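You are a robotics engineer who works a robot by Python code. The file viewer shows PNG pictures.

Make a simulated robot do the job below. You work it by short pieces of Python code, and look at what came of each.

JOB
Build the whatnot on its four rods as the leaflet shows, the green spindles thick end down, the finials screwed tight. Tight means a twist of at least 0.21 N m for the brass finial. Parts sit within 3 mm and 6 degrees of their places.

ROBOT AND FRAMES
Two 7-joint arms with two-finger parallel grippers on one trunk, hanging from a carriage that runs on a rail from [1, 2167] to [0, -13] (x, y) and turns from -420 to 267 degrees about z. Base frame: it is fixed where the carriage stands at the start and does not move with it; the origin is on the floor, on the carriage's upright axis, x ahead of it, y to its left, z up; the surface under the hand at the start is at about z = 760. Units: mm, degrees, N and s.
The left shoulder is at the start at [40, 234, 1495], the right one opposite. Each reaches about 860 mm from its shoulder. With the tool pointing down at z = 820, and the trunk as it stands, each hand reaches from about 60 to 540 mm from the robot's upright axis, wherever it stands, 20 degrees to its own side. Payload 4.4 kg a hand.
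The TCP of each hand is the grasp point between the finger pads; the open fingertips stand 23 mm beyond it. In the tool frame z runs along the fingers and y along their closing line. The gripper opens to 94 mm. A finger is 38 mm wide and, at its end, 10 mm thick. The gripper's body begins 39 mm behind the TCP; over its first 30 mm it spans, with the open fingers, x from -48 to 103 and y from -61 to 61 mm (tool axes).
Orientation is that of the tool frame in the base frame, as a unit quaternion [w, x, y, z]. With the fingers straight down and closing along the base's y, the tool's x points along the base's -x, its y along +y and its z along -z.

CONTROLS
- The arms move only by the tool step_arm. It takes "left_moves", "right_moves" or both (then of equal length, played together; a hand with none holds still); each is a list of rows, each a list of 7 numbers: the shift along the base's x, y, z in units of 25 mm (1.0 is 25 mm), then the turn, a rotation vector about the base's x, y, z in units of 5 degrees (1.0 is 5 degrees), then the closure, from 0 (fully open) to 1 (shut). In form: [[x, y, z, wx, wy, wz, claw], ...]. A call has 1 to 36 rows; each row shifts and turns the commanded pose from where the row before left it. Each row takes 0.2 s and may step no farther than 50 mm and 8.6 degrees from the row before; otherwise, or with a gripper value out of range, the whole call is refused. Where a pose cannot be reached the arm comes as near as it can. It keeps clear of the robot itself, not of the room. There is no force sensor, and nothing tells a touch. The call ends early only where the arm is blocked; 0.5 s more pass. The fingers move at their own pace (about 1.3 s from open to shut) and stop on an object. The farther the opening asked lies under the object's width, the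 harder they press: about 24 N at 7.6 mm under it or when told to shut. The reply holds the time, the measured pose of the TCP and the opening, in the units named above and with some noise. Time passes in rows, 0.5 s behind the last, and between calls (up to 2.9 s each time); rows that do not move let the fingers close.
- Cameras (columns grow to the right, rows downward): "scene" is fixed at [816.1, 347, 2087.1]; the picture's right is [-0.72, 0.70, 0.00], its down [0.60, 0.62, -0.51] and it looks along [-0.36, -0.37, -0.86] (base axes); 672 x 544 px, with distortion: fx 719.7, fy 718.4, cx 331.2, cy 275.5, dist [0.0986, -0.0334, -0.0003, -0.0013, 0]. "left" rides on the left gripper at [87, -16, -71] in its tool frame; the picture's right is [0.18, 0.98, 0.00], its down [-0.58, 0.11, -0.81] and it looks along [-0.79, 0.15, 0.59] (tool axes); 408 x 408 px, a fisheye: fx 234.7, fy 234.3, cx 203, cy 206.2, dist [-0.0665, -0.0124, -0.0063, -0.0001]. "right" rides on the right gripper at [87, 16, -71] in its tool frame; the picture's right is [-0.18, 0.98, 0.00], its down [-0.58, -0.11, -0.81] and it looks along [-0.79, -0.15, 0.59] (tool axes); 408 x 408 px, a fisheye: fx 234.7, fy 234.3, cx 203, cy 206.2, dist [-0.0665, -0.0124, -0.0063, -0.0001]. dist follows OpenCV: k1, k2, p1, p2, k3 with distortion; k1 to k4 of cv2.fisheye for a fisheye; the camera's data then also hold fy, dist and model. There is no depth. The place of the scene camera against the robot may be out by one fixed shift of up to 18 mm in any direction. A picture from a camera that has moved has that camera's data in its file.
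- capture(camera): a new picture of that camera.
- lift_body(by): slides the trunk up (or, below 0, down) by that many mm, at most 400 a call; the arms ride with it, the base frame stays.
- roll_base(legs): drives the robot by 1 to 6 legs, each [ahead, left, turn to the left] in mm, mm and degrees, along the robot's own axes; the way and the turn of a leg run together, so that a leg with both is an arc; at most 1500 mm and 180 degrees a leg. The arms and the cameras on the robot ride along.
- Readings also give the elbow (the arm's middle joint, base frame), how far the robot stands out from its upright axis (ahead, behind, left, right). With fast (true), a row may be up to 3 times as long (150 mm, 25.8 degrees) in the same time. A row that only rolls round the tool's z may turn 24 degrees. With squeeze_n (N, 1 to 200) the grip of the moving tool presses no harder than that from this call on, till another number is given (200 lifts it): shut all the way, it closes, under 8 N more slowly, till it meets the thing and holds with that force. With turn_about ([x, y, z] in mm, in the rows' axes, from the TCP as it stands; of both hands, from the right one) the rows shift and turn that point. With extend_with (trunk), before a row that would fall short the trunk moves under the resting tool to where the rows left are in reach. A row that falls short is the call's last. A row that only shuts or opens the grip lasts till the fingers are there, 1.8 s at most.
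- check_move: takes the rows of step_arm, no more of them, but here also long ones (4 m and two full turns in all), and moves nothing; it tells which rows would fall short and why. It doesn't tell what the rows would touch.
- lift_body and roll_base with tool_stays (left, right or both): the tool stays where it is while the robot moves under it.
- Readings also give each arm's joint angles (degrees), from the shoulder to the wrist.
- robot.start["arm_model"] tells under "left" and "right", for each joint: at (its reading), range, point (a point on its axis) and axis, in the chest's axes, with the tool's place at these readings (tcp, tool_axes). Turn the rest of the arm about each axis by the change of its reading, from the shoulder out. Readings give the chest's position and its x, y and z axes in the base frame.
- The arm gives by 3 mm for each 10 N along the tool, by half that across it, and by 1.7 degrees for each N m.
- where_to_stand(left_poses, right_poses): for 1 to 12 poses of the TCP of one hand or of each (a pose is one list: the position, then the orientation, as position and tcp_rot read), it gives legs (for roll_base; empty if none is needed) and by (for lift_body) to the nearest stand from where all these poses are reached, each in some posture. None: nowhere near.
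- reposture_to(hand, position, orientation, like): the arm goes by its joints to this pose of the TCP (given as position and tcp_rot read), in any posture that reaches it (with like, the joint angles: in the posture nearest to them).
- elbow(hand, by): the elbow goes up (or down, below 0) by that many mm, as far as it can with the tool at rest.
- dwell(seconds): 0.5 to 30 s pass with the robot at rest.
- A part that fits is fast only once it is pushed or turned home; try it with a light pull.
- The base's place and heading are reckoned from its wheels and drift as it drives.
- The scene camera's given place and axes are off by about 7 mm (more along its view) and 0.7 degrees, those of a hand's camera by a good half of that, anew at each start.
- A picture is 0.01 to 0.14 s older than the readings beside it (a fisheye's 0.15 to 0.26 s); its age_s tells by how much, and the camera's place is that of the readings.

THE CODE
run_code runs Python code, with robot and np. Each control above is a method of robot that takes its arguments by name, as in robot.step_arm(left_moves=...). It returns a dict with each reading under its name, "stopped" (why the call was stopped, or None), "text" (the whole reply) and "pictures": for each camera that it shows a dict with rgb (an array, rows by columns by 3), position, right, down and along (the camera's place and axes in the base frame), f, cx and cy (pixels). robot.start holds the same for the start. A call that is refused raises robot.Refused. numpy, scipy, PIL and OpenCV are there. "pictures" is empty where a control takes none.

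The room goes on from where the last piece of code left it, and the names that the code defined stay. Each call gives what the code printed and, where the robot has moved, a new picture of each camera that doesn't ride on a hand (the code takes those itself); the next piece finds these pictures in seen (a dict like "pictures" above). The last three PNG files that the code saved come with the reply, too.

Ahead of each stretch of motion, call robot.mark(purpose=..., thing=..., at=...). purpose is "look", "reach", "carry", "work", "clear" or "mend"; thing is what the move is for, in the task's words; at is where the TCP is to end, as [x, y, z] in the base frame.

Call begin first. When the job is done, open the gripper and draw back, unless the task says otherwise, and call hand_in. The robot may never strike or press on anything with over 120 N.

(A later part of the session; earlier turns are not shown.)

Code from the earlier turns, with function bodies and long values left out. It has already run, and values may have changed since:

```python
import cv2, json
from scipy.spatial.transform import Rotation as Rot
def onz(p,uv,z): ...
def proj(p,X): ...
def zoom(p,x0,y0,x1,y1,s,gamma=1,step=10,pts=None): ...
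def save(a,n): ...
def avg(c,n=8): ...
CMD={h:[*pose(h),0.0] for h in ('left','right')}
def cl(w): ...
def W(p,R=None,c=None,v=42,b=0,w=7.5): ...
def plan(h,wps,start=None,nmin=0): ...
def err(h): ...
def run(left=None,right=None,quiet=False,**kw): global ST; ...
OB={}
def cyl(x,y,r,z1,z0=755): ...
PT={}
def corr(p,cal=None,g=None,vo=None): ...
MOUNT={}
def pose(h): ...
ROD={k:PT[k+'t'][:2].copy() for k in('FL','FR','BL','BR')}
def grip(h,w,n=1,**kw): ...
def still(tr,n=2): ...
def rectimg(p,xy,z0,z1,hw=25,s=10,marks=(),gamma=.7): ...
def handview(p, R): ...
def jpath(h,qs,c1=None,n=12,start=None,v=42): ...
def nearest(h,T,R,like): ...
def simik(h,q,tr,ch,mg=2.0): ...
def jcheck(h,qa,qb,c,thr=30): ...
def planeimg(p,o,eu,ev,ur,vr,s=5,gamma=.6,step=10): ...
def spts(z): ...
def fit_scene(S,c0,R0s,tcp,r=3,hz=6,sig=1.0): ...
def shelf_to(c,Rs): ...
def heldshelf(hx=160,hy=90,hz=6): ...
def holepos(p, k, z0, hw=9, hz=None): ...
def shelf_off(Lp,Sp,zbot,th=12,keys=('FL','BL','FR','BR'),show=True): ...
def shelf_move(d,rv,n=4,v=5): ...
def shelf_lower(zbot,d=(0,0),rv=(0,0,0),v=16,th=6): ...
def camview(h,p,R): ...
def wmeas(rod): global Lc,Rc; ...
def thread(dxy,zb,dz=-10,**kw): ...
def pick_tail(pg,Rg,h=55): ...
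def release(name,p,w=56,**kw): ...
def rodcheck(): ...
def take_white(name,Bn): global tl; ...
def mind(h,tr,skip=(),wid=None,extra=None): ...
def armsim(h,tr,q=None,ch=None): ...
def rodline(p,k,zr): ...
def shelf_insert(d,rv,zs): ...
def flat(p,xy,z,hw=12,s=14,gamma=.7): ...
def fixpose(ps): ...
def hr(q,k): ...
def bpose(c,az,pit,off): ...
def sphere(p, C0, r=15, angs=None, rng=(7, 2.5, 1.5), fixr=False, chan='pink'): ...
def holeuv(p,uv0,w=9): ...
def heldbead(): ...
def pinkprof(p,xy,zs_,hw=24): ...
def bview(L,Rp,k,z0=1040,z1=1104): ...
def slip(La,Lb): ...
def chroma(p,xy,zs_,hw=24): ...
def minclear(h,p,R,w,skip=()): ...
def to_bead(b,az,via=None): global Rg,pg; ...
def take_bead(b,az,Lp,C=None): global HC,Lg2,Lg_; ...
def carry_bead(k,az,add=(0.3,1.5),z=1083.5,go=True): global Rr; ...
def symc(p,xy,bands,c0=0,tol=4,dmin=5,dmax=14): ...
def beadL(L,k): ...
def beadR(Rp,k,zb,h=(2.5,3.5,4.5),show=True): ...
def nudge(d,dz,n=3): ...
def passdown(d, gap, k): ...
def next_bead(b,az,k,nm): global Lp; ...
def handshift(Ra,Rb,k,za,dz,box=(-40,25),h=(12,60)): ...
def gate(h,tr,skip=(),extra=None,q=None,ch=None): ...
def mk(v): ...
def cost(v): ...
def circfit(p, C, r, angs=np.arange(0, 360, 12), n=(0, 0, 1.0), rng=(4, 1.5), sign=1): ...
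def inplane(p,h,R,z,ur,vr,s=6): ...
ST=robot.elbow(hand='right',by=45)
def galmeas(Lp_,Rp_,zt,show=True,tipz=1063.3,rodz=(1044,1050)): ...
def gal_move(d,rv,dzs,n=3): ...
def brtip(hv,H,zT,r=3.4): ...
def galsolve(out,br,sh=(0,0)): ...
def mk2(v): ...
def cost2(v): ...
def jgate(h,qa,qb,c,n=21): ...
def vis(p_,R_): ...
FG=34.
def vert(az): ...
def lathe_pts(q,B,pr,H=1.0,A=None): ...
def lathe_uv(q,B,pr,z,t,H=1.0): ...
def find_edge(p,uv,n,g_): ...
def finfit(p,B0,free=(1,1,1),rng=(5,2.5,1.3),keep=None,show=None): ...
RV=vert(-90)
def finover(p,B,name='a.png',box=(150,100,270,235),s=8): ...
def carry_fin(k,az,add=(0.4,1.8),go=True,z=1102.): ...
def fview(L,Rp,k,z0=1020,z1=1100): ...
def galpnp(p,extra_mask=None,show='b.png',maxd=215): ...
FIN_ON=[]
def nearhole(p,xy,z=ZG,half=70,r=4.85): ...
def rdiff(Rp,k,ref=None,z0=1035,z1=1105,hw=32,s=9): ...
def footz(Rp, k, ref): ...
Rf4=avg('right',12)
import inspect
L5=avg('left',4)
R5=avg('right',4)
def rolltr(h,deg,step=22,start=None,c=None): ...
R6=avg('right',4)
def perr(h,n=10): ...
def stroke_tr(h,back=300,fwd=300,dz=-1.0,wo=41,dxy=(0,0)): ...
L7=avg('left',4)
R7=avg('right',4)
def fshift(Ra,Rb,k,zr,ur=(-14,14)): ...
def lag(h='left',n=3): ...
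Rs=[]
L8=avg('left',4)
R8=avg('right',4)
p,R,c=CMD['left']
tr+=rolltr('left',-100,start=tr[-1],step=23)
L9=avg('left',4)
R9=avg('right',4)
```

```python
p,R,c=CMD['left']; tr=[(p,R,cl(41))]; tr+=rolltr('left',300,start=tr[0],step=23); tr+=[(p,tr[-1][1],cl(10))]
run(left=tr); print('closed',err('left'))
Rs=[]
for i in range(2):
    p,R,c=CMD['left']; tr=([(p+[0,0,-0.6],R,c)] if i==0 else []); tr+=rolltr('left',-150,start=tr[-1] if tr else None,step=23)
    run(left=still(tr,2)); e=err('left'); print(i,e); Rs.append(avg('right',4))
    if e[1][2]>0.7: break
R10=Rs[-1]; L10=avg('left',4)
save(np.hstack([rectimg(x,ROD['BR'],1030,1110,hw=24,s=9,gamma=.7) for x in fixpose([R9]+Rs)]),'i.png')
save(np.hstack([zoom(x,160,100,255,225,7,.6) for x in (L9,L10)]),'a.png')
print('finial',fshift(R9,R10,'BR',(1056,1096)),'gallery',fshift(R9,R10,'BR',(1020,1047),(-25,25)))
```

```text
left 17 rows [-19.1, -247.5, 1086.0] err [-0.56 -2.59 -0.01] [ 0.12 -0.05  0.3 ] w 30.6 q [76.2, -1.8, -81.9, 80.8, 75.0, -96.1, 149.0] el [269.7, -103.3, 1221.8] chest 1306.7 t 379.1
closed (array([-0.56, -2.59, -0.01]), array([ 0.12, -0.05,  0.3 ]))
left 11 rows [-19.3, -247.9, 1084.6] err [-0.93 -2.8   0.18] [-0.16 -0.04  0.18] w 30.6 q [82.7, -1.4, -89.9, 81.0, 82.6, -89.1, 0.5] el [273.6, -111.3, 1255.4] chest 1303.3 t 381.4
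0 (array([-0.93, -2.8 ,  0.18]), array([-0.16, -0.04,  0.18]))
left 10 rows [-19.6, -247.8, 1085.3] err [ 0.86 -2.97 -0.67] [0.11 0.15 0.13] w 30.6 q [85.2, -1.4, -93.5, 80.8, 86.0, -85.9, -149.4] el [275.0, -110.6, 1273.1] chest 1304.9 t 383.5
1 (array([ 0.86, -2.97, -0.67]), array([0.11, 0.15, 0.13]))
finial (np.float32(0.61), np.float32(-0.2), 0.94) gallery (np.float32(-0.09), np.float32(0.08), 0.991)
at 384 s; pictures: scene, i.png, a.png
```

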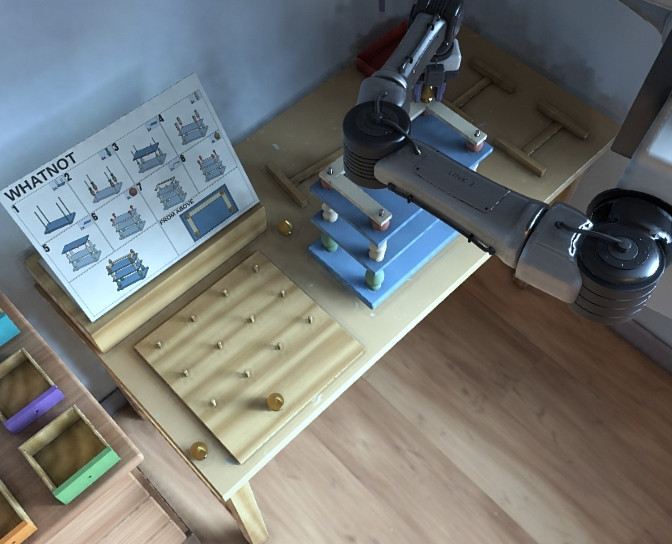

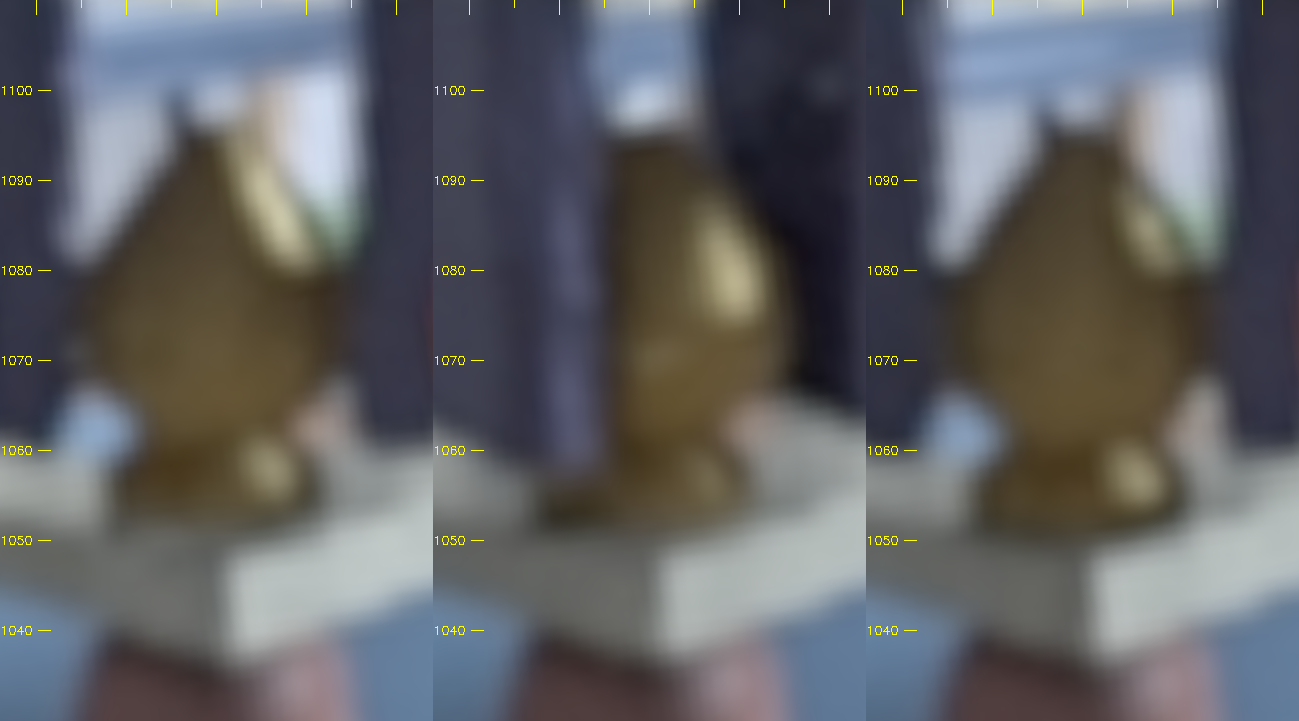

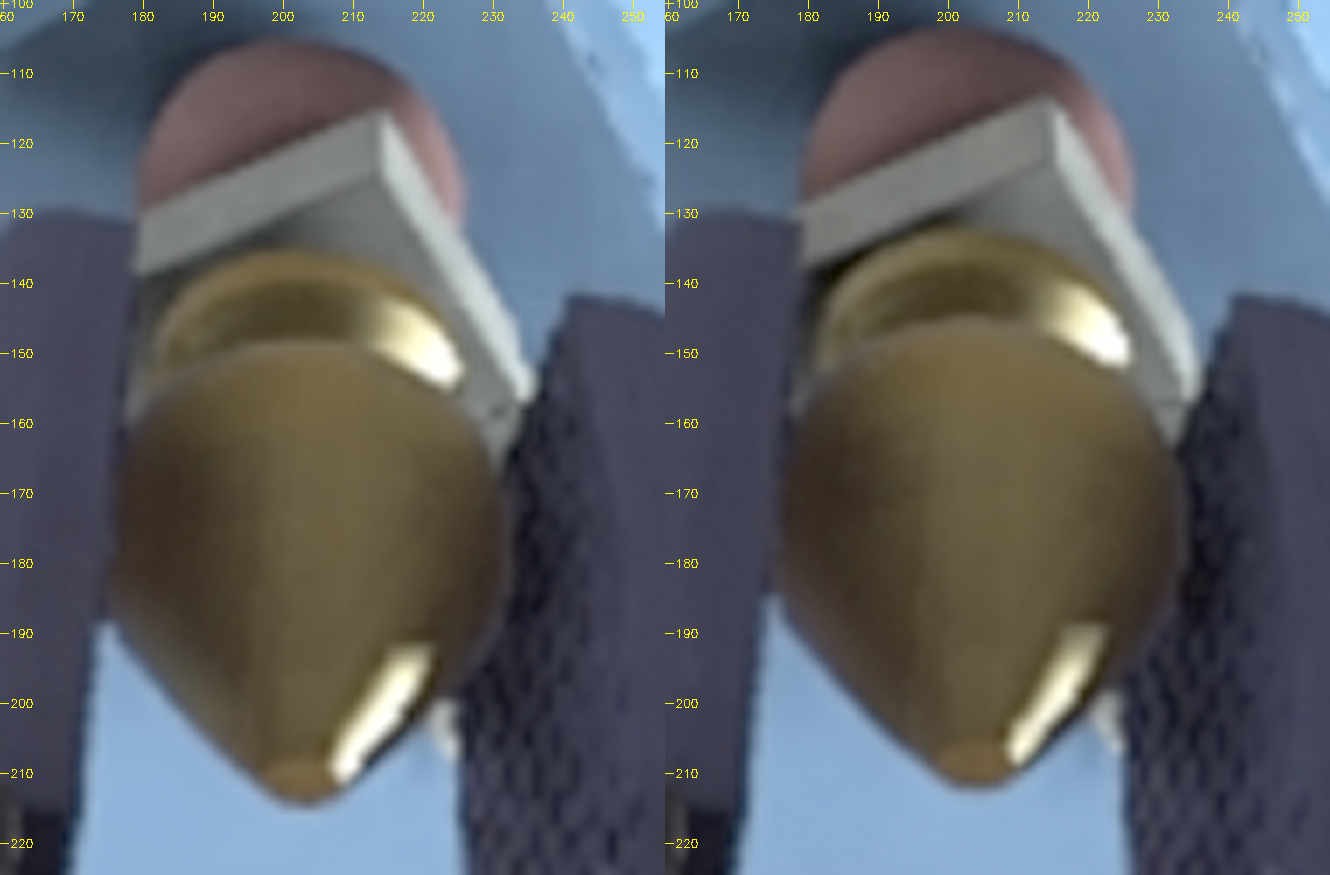

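```python
def stroke(h='left',parts=(150,150),dz=-0.6,dxy=(0,0),thr=0.7,back=None):
    back=back or sum(parts)
    p,R,c=CMD[h]; tr=[(p,R,cl(41))]; tr+=rolltr(h,back,start=tr[0],step=23)
    if np.any(dxy): p=p+[*dxy,0]; tr+=[(p,tr[-1][1],cl(41))]
    tr+=[(p,tr[-1][1],cl(10))]
    run(**{h:tr},quiet=True); e=err(h); print('closed',e,pose(h)[0])
    for i,a in enumerate(parts):
        p,R,c=CMD[h]; tr=([(p+[0,0,dz],R,c)] if i==0 and dz else []); tr+=rolltr(h,-a,start=tr[-1] if tr else None,step=23)
        run(**{h:still(tr,2)}); e=err(h)
        if e[1][2]>thr: return True
    return False
print(stroke())
R11=avg('right',4); L11=avg('left',4)
save(np.hstack([rectimg(x,ROD['BR'],1030,1110,hw=24,s=9,gamma=.7) for x in fixpose([R9,R10,R11])]),'i.png')
save(np.hstack([zoom(x,160,100,255,225,7,.6) for x in (L10,L11)]),'a.png')
print('finial',fshift(R10,R11,'BR',(1056,1096)),'gallery',fshift(R10,R11,'BR',(1020,1047),(-25,25)))
```

```text
closed (array([-1.21, -2.63, -0.98]), array([ 0.12, -0.01,  0.21])) [ -21.18 -247.74 1085.32]
left 11 rows [-19.8, -248.0, 1085.2] err [ 0.63 -2.09  0.22] [-0.11  0.02  0.22] w 30.4 q [82.3, -1.3, -89.9, 81.0, 82.3, -89.0, 0.6] el [274.5, -108.5, 1256.1] chest 1306.0 t 390.6
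left 10 rows [-19.8, -248.5, 1084.4] err [-0.19 -3.72 -0.6 ] [ 0.05 -0.05  0.71] w 31.0 q [85.5, -1.5, -93.7, 80.7, 86.2, -85.8, -148.7] el [275.4, -110.1, 1271.7] chest 1303.7 t 392.7
True
finial (np.float32(-0.32), np.float32(-1.73), 0.959) gallery (np.float32(0.09), np.float32(-0.64), 0.992)
at 393 s; pictures: scene, i.png, a.png
```

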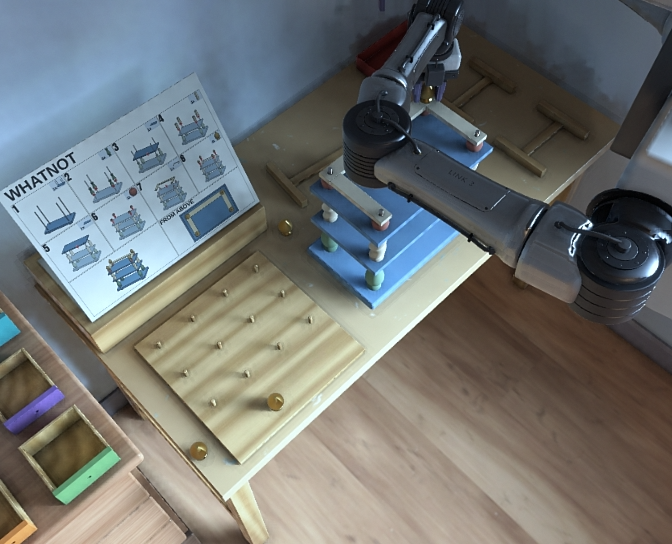

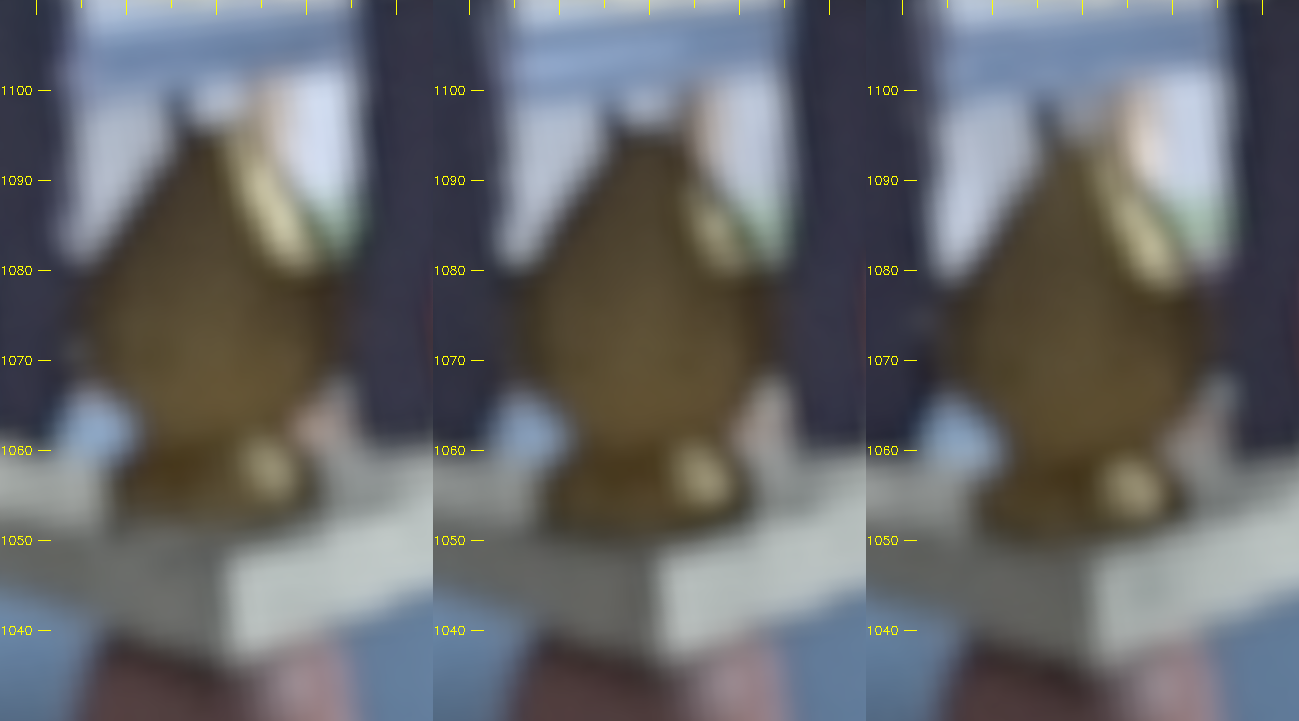

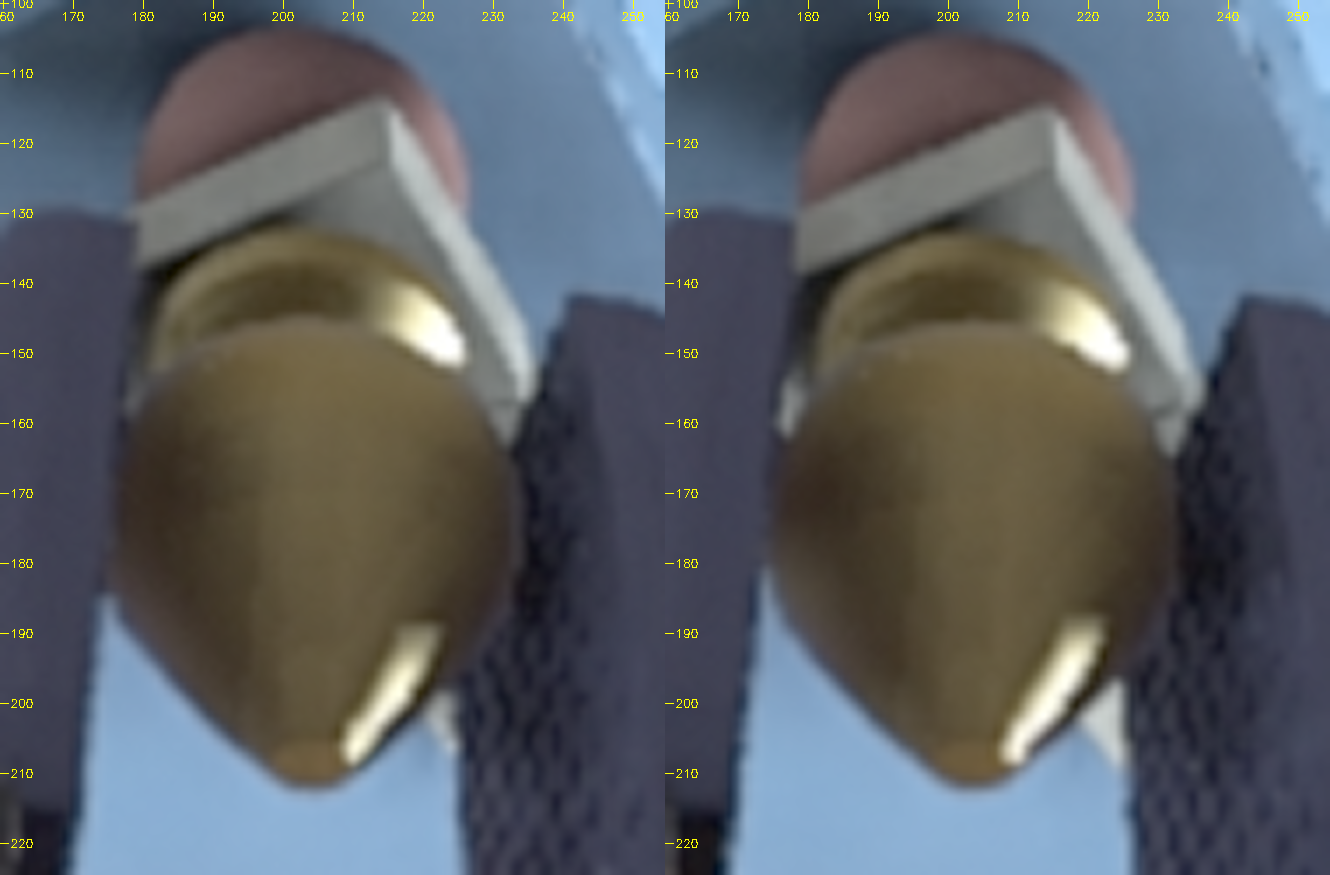

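```python
lag(n=1)
run(left=still(rolltr('left',-12,step=6),3))
lag(n=1)
L12=avg('left',4); R12=avg('right',4)
save(np.hstack([zoom(x,160,100,255,225,7,.6) for x in (L11,L12)]),'a.png')
```

```text
[[  -0.23   -3.75   -0.6     0.04   -0.05    0.67 -148.8    30.9 ]]
left 6 rows [-19.4, -248.0, 1084.6] err [ 0.12 -3.43  0.28] [0.1  0.04 0.51] w 30.4 q [85.4, -1.4, -93.7, 80.9, 86.1, -85.8, -160.9] el [276.1, -111.2, 1271.2] chest 1303.7 t 394.5
[[   0.14   -3.35    0.29    0.1     0.03    0.49 -160.9    30.4 ]]
at 395 s; pictures: scene, a.png
```

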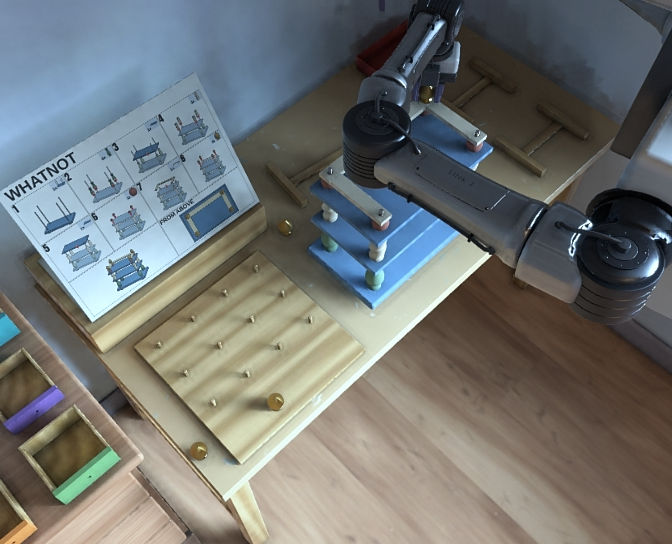

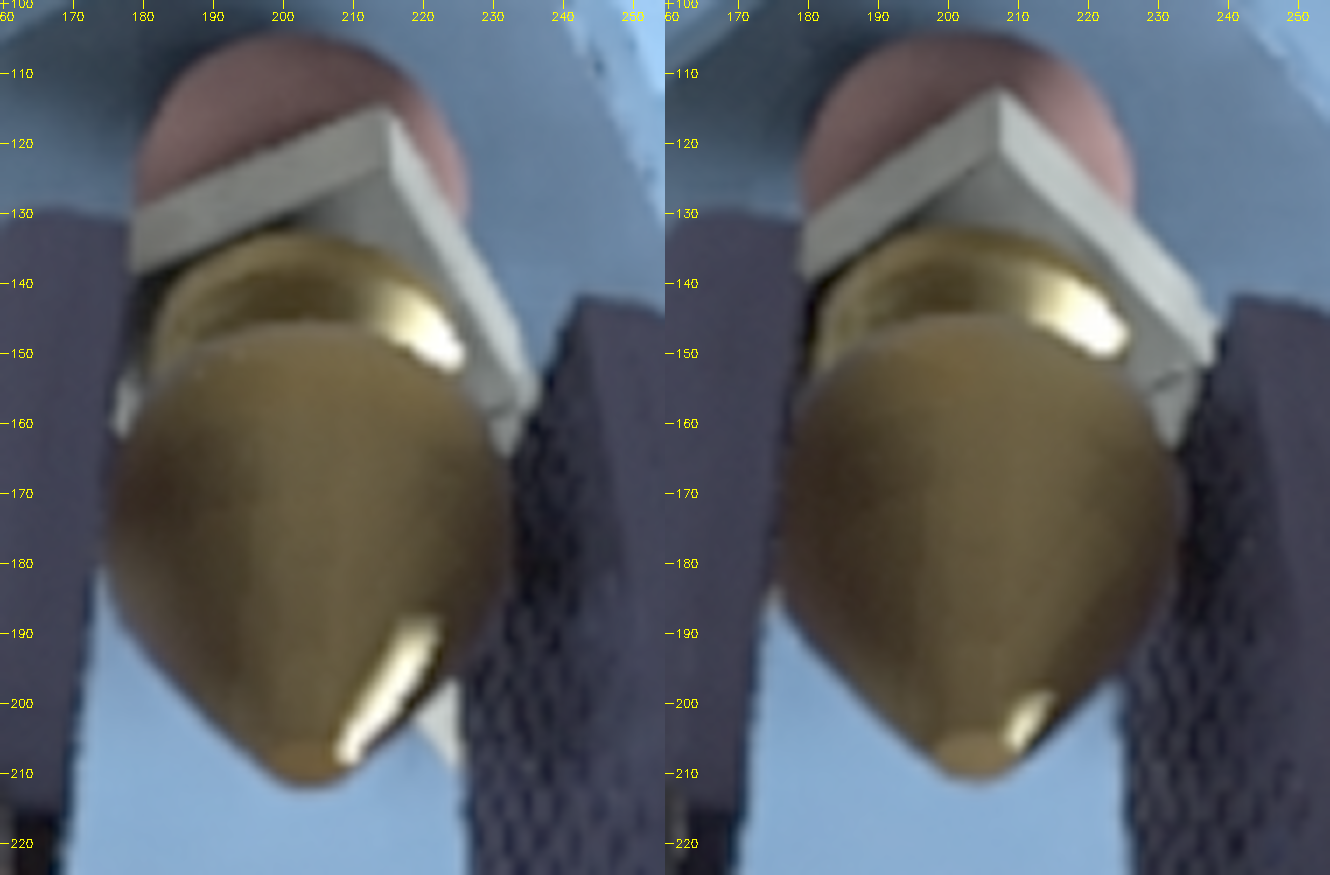

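```python
run(left=still(rolltr('left',-5,step=6),2)); e1=err('left')
robot.mark(purpose='clear',thing='brass finial on the back right rod',at=[-20,-245,1130])
grip('left',50); e2=err('left'); print(e1,e2,'twist',(e1[1][2]-e2[1][2])/1.7)
L13=avg('left',4); R13=avg('right',4)
save(np.hstack([zoom(x,160,100,255,225,7,.6) for x in (L12,L13)]),'a.png')
save(np.hstack([rectimg(x,ROD['BR'],1030,1110,hw=24,s=9,gamma=.7) for x in fixpose([R11,R12,R13])]),'i.png')
```

```text
left 4 rows [-19.5, -248.1, 1084.6] err [-0.44 -2.81  0.23] [ 0.03 -0.    0.51] w 30.5 q [85.4, -1.5, -93.6, 80.9, 86.1, -85.9, -165.9] el [276.1, -111.2, 1271.2] chest 1303.7 t 396.0
left 1 rows [-19.3, -248.3, 1084.6] err [-1.05 -3.49 -0.95] [ 0.03 -0.01  0.25] w 50.5 q [85.4, -1.5, -93.6, 80.9, 86.1, -85.9, -166.2] el [276.1, -111.2, 1271.2] chest 1303.7 t 396.7
(array([-0.44, -2.81,  0.23]), array([ 0.03, -0.  ,  0.51])) (array([-1.05, -3.49, -0.95]), array([ 0.03, -0.01,  0.25])) twist 0.15235847504545616
at 397 s; pictures: scene, a.png, i.png
```

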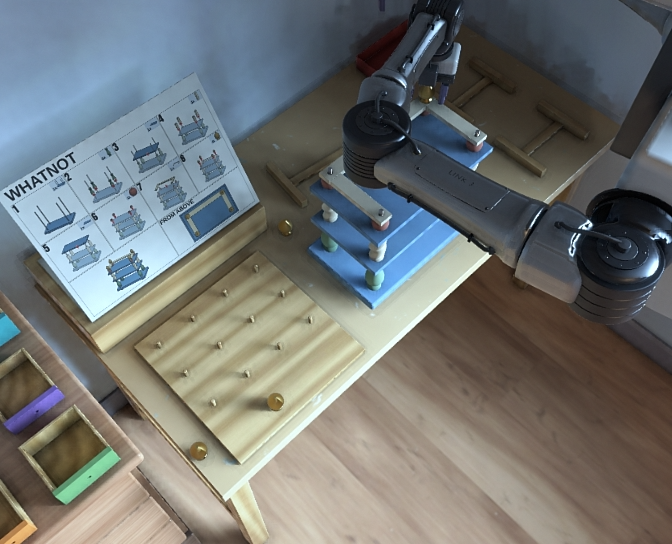

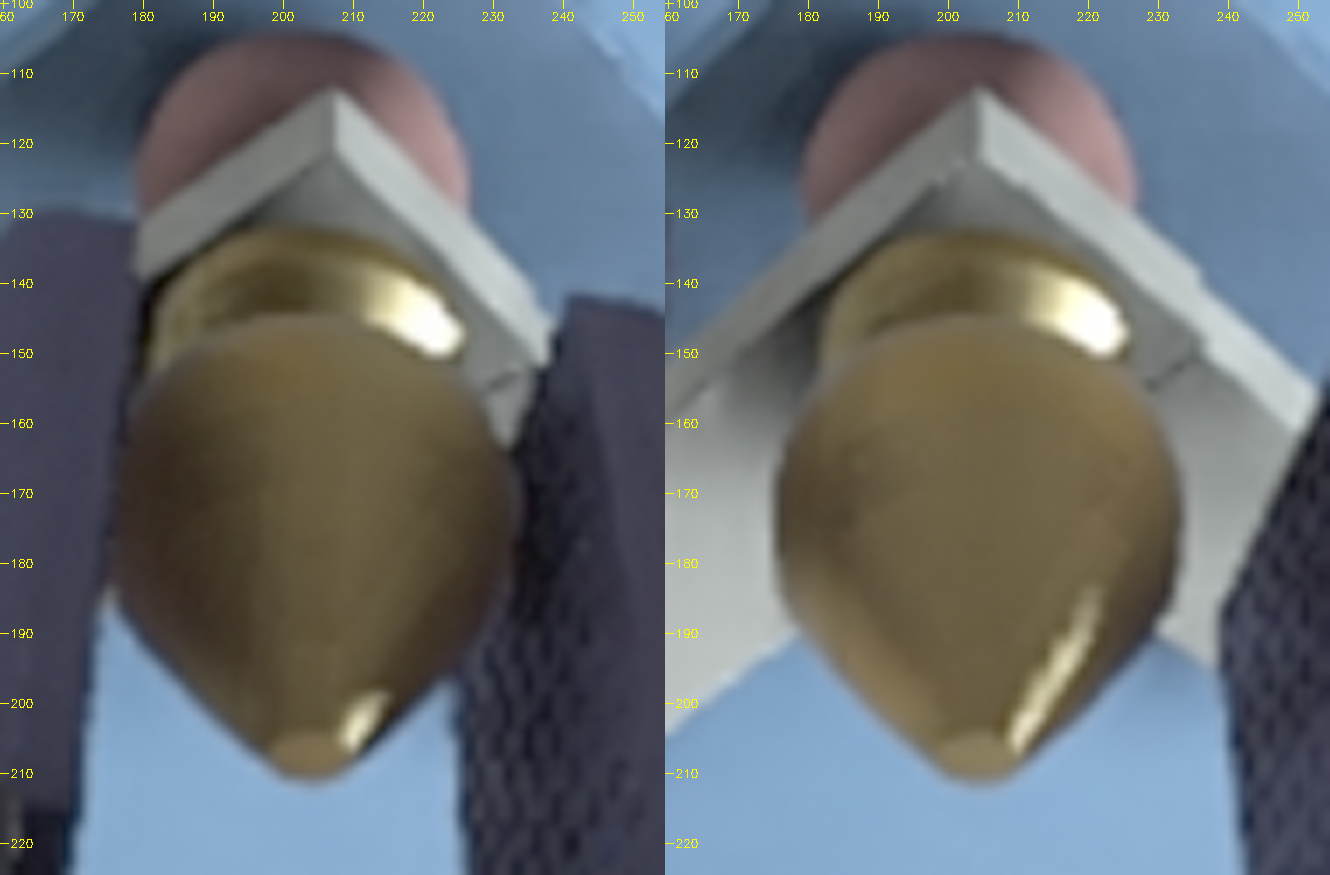

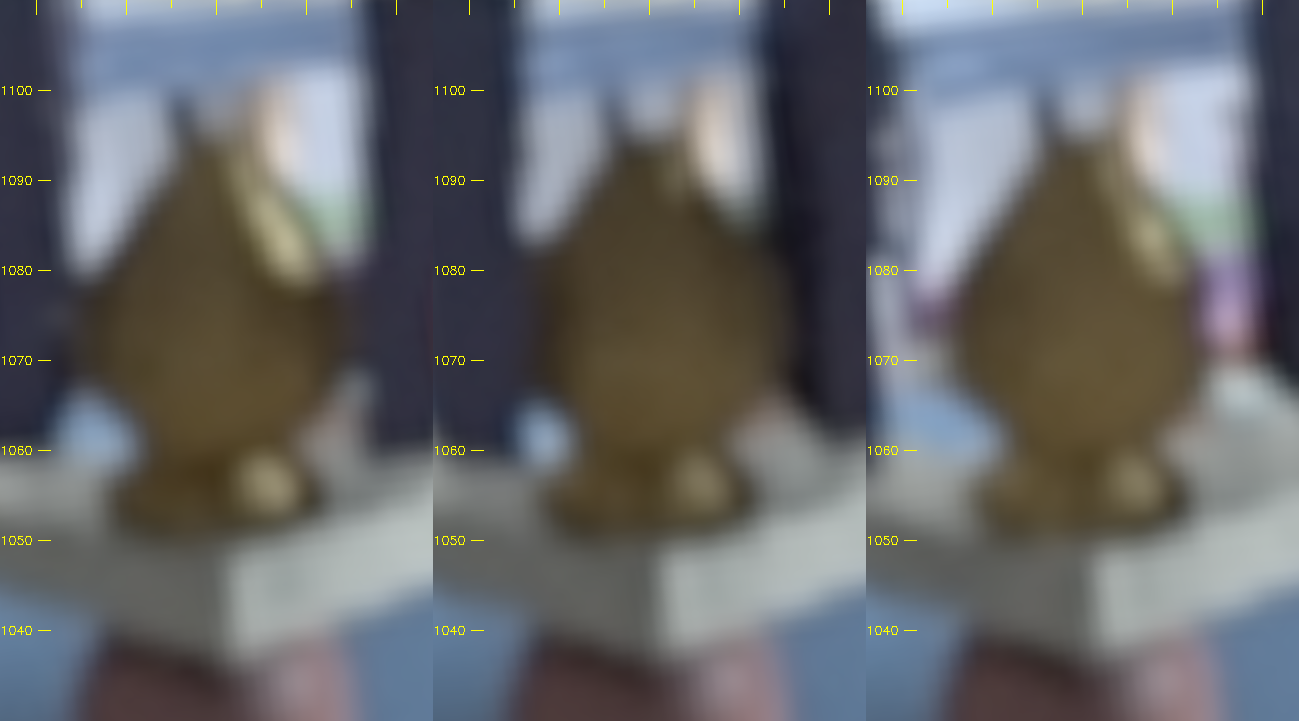

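```python
L13=avg('left',24)
def hp(p,box=(165,120,245,220),s=8,g=14,sg=2.5):
    a=np.log(np.asarray(p['rgb'],np.float32).mean(2)+8); a=a-cv2.GaussianBlur(a,(0,0),sg); a=a[box[1]:box[3],box[0]:box[2]]
    a=cv2.resize(a,None,fx=s,fy=s,interpolation=cv2.INTER_CUBIC); return np.repeat(np.clip(128+a*128*g,0,255)[...,None],3,2)
save(np.hstack([hp(x,s=6) for x in (L11,L12,L13)]),'a.png')
```

```text
at 397 s; pictures: a.png
```

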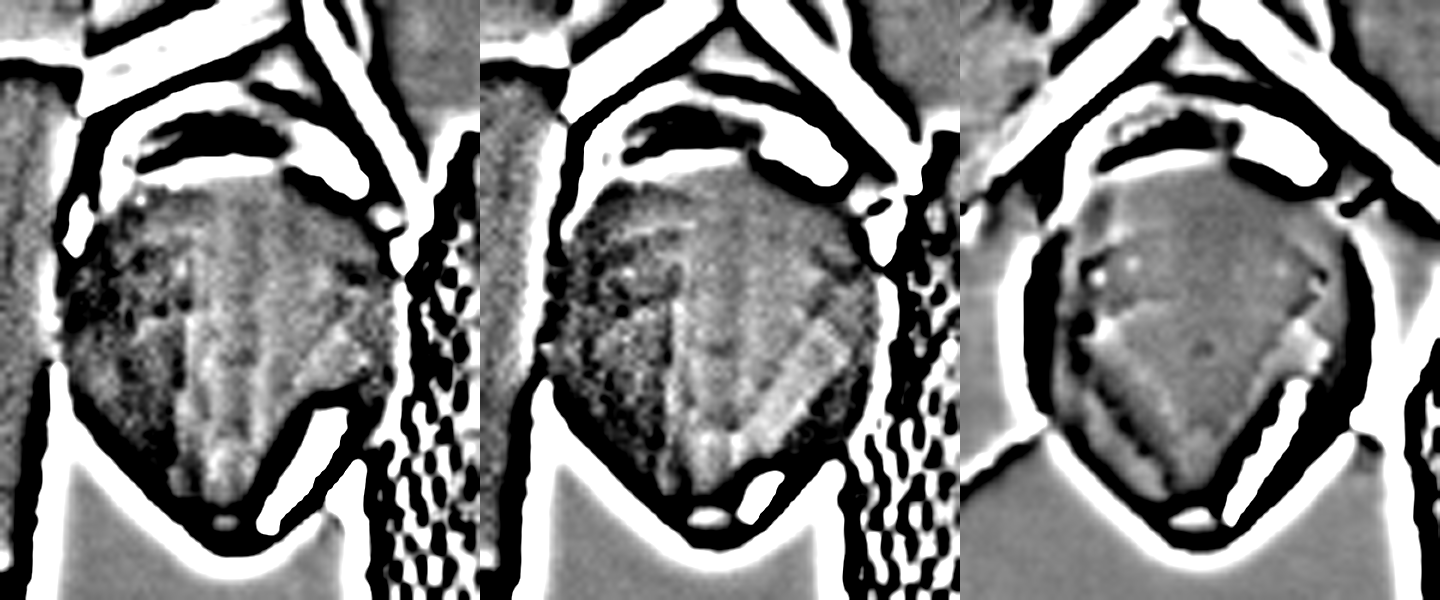

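```python
robot.mark(purpose='work',thing='screw the brass finial tight on the back right rod',at=[-20,-245,1085])
p,R,c=CMD['left']; tr=rolltr('left',110,step=23); run(left=still(tr,1),quiet=True); print('free',err('left'),ST['left_joint angles'])
grip('left',10,quiet=True); print('closed',err('left'),ST['left_gripper_width'],ST['left_joint angles'])
log=[]
for i in range(5):
    run(left=still(rolltr('left',-16,step=16)[-1:],2),quiet=True); e=err('left'); print(16*(i+1),e,ST['left_gripper_width'],ST['left_joint angles'])
```

```text
free (array([-1.32, -2.3 , -0.33]), array([-0.14,  0.19,  0.43])) [83.6, -1.4, -91.6, 81.0, 83.9, -87.5, -56.1]
closed (array([-1.29, -2.37, -0.34]), array([-0.16,  0.2 ,  0.39])) 31.0 [83.6, -1.3, -91.6, 81.0, 83.9, -87.4, -56.1]
16 (array([-0.53, -3.51, -1.11]), array([0.07, 0.1 , 0.55])) 30.5 [83.7, -1.4, -91.7, 80.9, 84.1, -87.4, -72.0]
32 (array([-0.13, -1.81, -1.79]), array([ 0.19, -0.04,  0.66])) 30.8 [84.5, -1.5, -92.6, 80.8, 85.1, -86.8, -87.8]
48 (array([-0.38, -1.21, -0.68]), array([ 0.06, -0.16,  0.58])) 30.5 [84.6, -1.5, -92.7, 80.9, 85.1, -86.7, -104.0]
64 (array([-0.76, -3.59,  0.42]), array([ 0.08, -0.07,  0.95])) 31.4 [84.5, -1.4, -92.7, 80.8, 85.0, -86.6, -119.6]
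80 (array([-0.26, -3.19,  0.67]), array([-0.03, -0.  ,  0.45])) 30.6 [85.6, -1.5, -93.9, 80.9, 86.3, -85.7, -135.9]
at 403 s; pictures: scene
```

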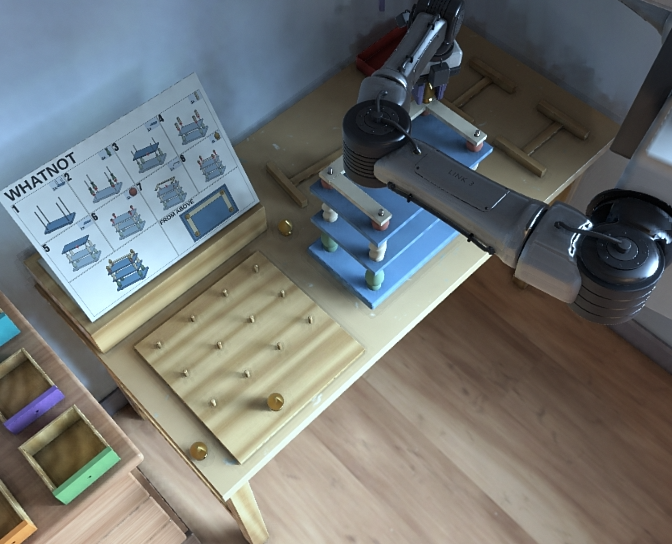

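```python
print({k:v for k,v in PT.items() if k.startswith('f')}); print(list(OB)); print(FIN_ON if 'FIN_ON' in globals() else None)
OB['finBR']=cyl(*ROD['BR'],16,1095,1052) if 'finBR' not in OB else OB['finBR']
print(OB['finBR'],OB['f3'])
def azof(R): return np.degrees(np.arctan2(-R[1,0],-R[0,0]))
p,R,c=CMD['left']; a0=azof(R); print(p,a0)
f3=np.array([553.5,-74.9])
for az in (190,203,220,240):
    wp=[W(p,R,cl(50)),W(p+[0,0,50],v=25,b=18),W([150,-190,1140],vert(a0+.33*(az-a0)),b=60,w=8.2),W([400,-115,1125],vert(a0+.68*(az-a0)),b=110,w=8.2),W([*f3,930],vert(az),b=50,w=8.2),W([*f3,852],v=30)]
    tr=plan('left',wp[1:],start=(p,R,cl(50))) if 'start' in inspect.signature(plan).parameters else plan('left',wp)
    print(az,gate('left',tr[3:],skip=('f3',)),len(tr))
```

```text
{'f1': array([ 265.19, -365.11,  776.1 ]), 'f2': array([446.28, -97.65, 790.78]), 'f3': array([553.48, -74.93, 791.63]), 'f4': array([ 716.43, -108.07,  778.2 ])}
['f1', 'f3', 'f4', 'FL', 'FR', 'BL', 'BR', 'base', 'board', 'table', 'stand', 'leaf0', 'leaf1', 'leaf2', 'leaf3', 'leaf4', 'leaf5', 'wall', 'wallb', 'gBR', 'gBL', 'gFR', 'gFL', 'scrap', 'shelf1', 'wBR', 'wBL', 'wFR', 'wFL', 'bat1', 'bat2', 'cross', 'shelf2', 'peg00', 'peg01', 'peg02', 'peg10', 'peg11', 'peg12', 'peg20', 'peg21', 'peg22', 'peg30', 'peg31', 'peg32', 'bBR', 'bFR', 'bBL', 'bFL', 'galB', 'galL', 'galR']
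[]
('c', np.float64(-20.36965177789685), np.float64(-248.20386349459395), 16, 1052, 1095) ('c', np.float64(553.4784904212484), np.float64(-74.92649098006763), 15.5, 755, 814)
[ -19.97 -245.1  1085.7 ] 63.000000000000085
190 {'n': 20, 'hand': (20, 'finBR', 'fing'), 'arm': (158, 'f3', 'fore'), 'mg': [80, 30, 45, 24, 74, 25, 50], 'short': False, 'q': [62.6, 66.2, -102.4, 88.7, 77.6, -52.7, -64.2], 'el': [593.0, 179.0, 1216.0]} 23
203 {'n': 21, 'hand': (19, 'finBR', 'fing'), 'arm': (158, 'f3', 'fore'), 'mg': [80, 29, 45, 25, 74, 25, 50], 'short': False, 'q': [62.5, 66.2, -102.2, 88.7, 77.5, -52.8, -51.2], 'el': [593.0, 179.0, 1216.0]} 24
220 {'n': 22, 'hand': (19, 'finBR', 'fing'), 'arm': (158, 'f3', 'fore'), 'mg': [80, 29, 45, 24, 74, 25, 50], 'short': False, 'q': [62.3, 66.2, -102.0, 88.7, 77.5, -52.9, -34.3], 'el': [593.0, 179.0, 1216.0]} 25
240 {'n': 25, 'hand': (19, 'finBR', 'fing'), 'arm': (158, 'f3', 'fore'), 'mg': [80, 28, 45, 24, 74, 25, 50], 'short': False, 'q': [62.1, 66.3, -101.7, 88.7, 77.4, -52.9, -14.3], 'el': [593.0, 180.0, 1216.0]} 28
(h, wps, start=None, nmin=0)
at 403 s; pictures: none, as the robot has not moved
```

```python
az=215
p,R,c=CMD['left']
robot.mark(purpose='clear',thing='brass finial on the back right rod',at=list(p+[0,0,42]))
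tr0=[(p,R,cl(50))]; tr0+=plan('left',[W(p+[0,0,42],v=22)],start=tr0[0])
wp=[W([130,-195,1145],vert(a0+.3*(az-a0)),b=60,w=8.2),W([400,-115,1125],vert(a0+.66*(az-a0)),b=110,w=8.2),W([*f3,930],vert(az),b=50,w=8.2),W([*f3,852],v=30)]
tr=plan('left',wp,start=tr0[-1]); g=gate('left',tr0[1:]+tr,skip=('f3','finBR')); print(g,gate('left',tr,skip=('f3',)))
pr,Rr,cr=CMD['right']; Rr2=Rot.from_euler('z',10,degrees=True).as_matrix()@Rr
cam=pr+Rr@MOUNT['right'][0]; pr2=cam-Rr2@MOUNT['right'][0]
trr=plan('right',[W(pr2,Rr2,w=2)]); print(pr2,gate('right',trr))
assert g['hand'][0]>7 and not g['short']
run(left=tr0,quiet=True)
robot.mark(purpose='reach',thing='second brass finial',at=[*f3,804])
run(left=still(tr,3),right=[trr[0]]*0+[tuple(CMD['right'])]*5+trr)
L=avg('left',4); RO2=avg('right',6)
save(np.hstack([cv2.resize(np.asarray(L['rgb']).astype(np.float32),None,fx=2,fy=2),cv2.resize(np.asarray(RO2['rgb']).astype(np.float32),None,fx=2,fy=2)]),'b.png')
finover(L,[*f3,770],box=(140,40,270,175))
```

```text
{'n': 26, 'hand': (20, 'galB', 'fing'), 'arm': (121, 'finBR', 'fore'), 'mg': [80, 22, 45, 24, 74, 25, 36], 'short': False, 'q': [62.5, 66.2, -102.2, 88.7, 77.6, -52.8, -39.2], 'el': [593.0, 179.0, 1216.0]} {'n': 23, 'hand': (11, 'finBR', 'fing'), 'arm': (154, 'finBR', 'fore'), 'mg': [80, 24, 45, 24, 74, 25, 41], 'short': False, 'q': [62.4, 66.2, -102.1, 88.7, 77.5, -52.8, -39.2], 'el': [593.0, 179.0, 1216.0]}
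[-161.6  -411.19 1110.  ] {'n': 7, 'hand': (112, 'wallb', 'wrist'), 'arm': (127, 'wallb', 'fore'), 'mg': [93, 58, 76, 54, 63, 10, 60], 'short': False, 'q': [76.5, 36.3, -70.7, 58.4, 100.8, -105.3, -111.7], 'el': [-348.0, -184.0, 1240.0]}
left 26 rows [554.1, -78.2, 853.3] err [ 1.82 -3.35  1.35] [-0.22  0.1   0.38] w 50.4 q [60.9, 66.1, -100.0, 88.0, 77.4, -53.1, -39.5] el [594.2, 182.7, 1216.3] chest 1307.5 t 410.1
right 26 rows [-163.9, -413.7, 1109.7] err [-0.8  -1.49  1.02] [-0.2   0.09  0.05] w 90.1 q [76.3, 36.0, -70.4, 57.7, 100.2, -105.3, -112.4] el [-345.6, -184.1, 1241.2] chest 1307.5 t 410.1
at 410 s; pictures: scene, b.png, a.png
```

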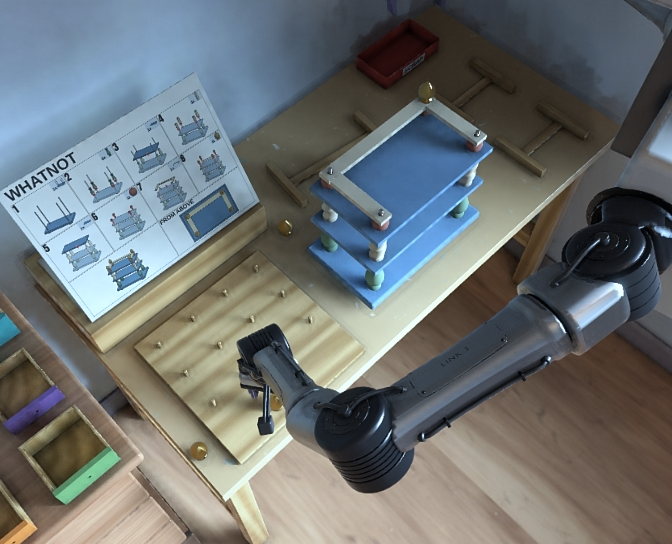

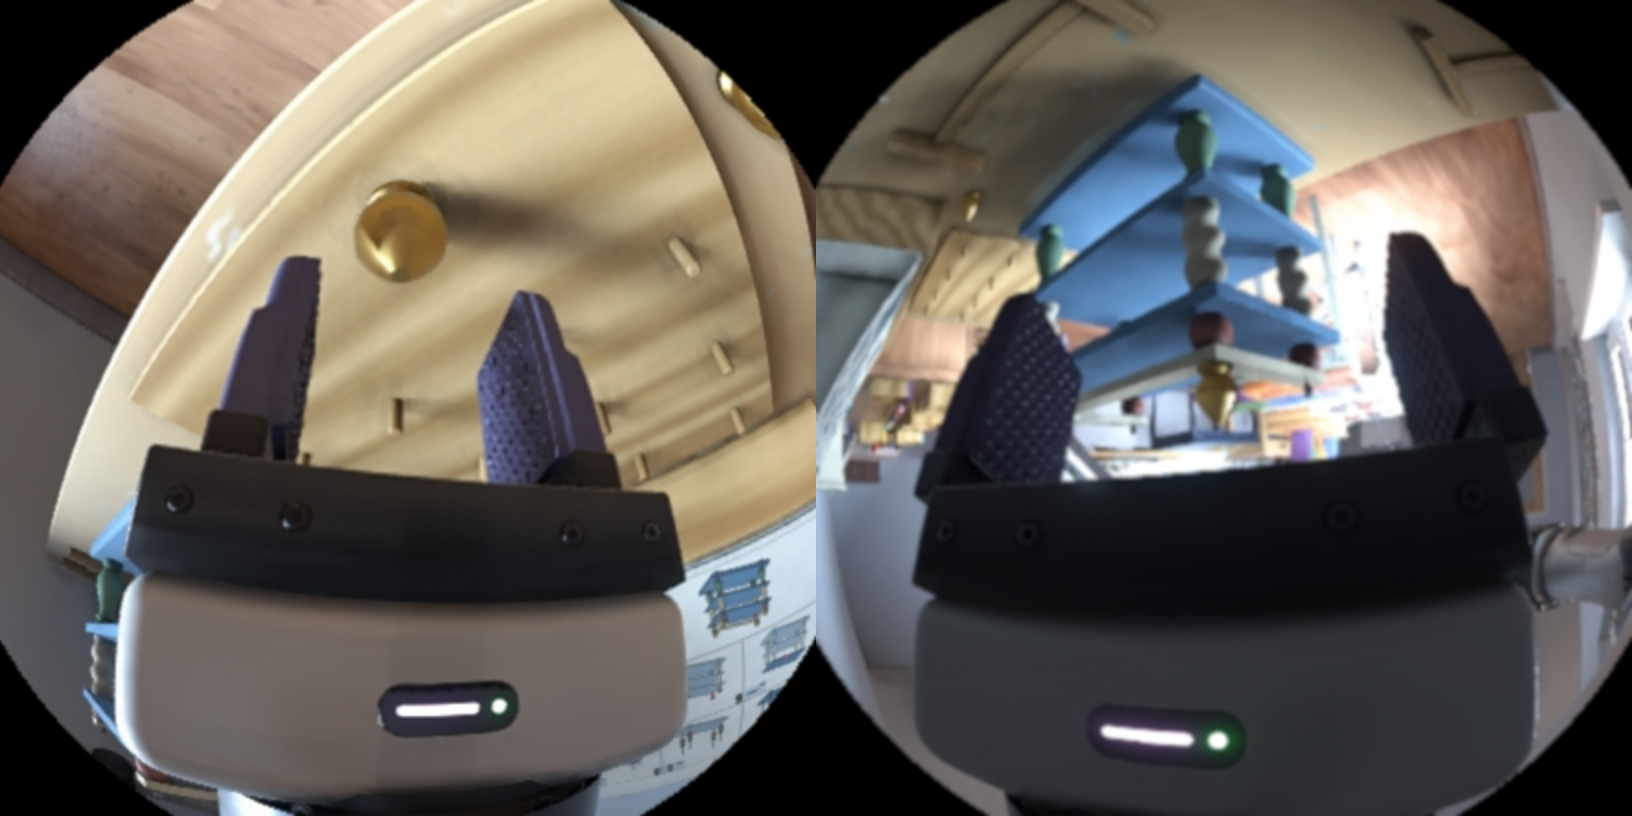

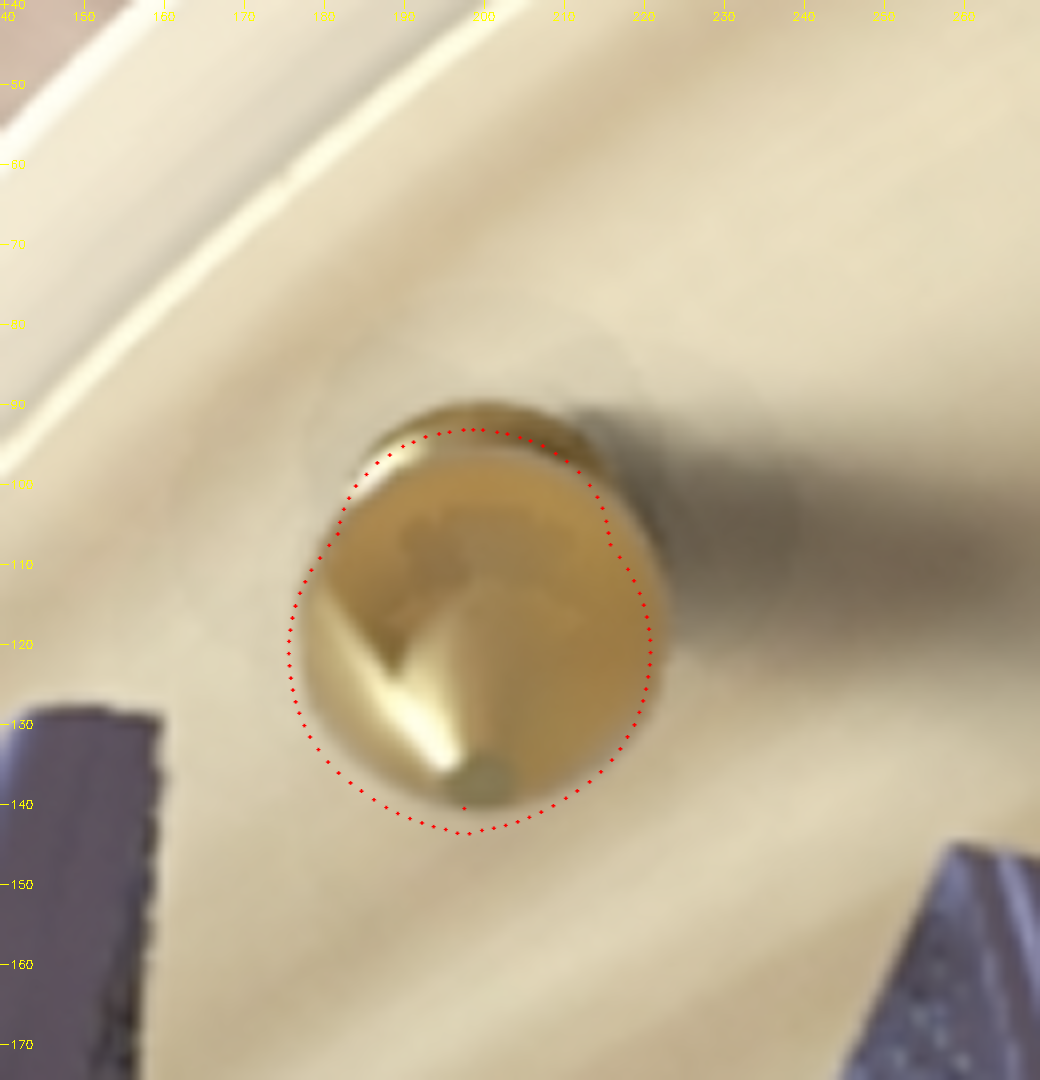

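```python
q=corr(L); u0=proj(q,np.array([[*f3,790.]]))[0]; print(u0)
B1=onz(q,u0+[2.2,-3.3],790); B2=onz(q,np.array([199.5,137.2]),812.6); print(B1,B2)
B=(np.ravel(B1)[:2]+np.ravel(B2)[:2])/2
e=err('left')[0]; tgt=np.array([*B,804.])-np.array([e[0]*.7,e[1]*.9,-0.3])
print(tgt)
tr=plan('left',[W(tgt+[0,0,25],v=20,b=8),W(tgt,v=14)]); print(gate('left',tr,skip=('f3',)))
robot.mark(purpose='reach',thing='second brass finial',at=list(tgt))
run(left=still(tr,3))
L=avg('left',4); print(pose('left')[0]); finover(handview(L,RV),[0,0,-FG])
```

```text
[198.2  120.82]
[556.48 -73.94 790.  ] [556.16 -73.83 812.6 ]
[555.05 -70.87 804.3 ]
{'n': 4, 'hand': (10, 'board', 'fing'), 'arm': (110, 'f3', 'fore'), 'mg': [110, 82, 46, 57, 86, 63, 131], 'short': False, 'q': [56.5, 61.9, -101.2, 81.2, 77.6, -47.8, -41.3], 'el': [581.0, 166.0, 1190.0]}
left 7 rows [555.4, -74.4, 802.9] err [-0.57 -3.08 -0.04] [-0.24  0.18  0.34] w 50.4 q [55.9, 61.7, -100.1, 80.6, 77.8, -47.9, -41.6] el [581.9, 163.7, 1187.9] chest 1307.5 t 411.6
[554.48 -73.94 804.26]
at 412 s; pictures: scene, a.png
```

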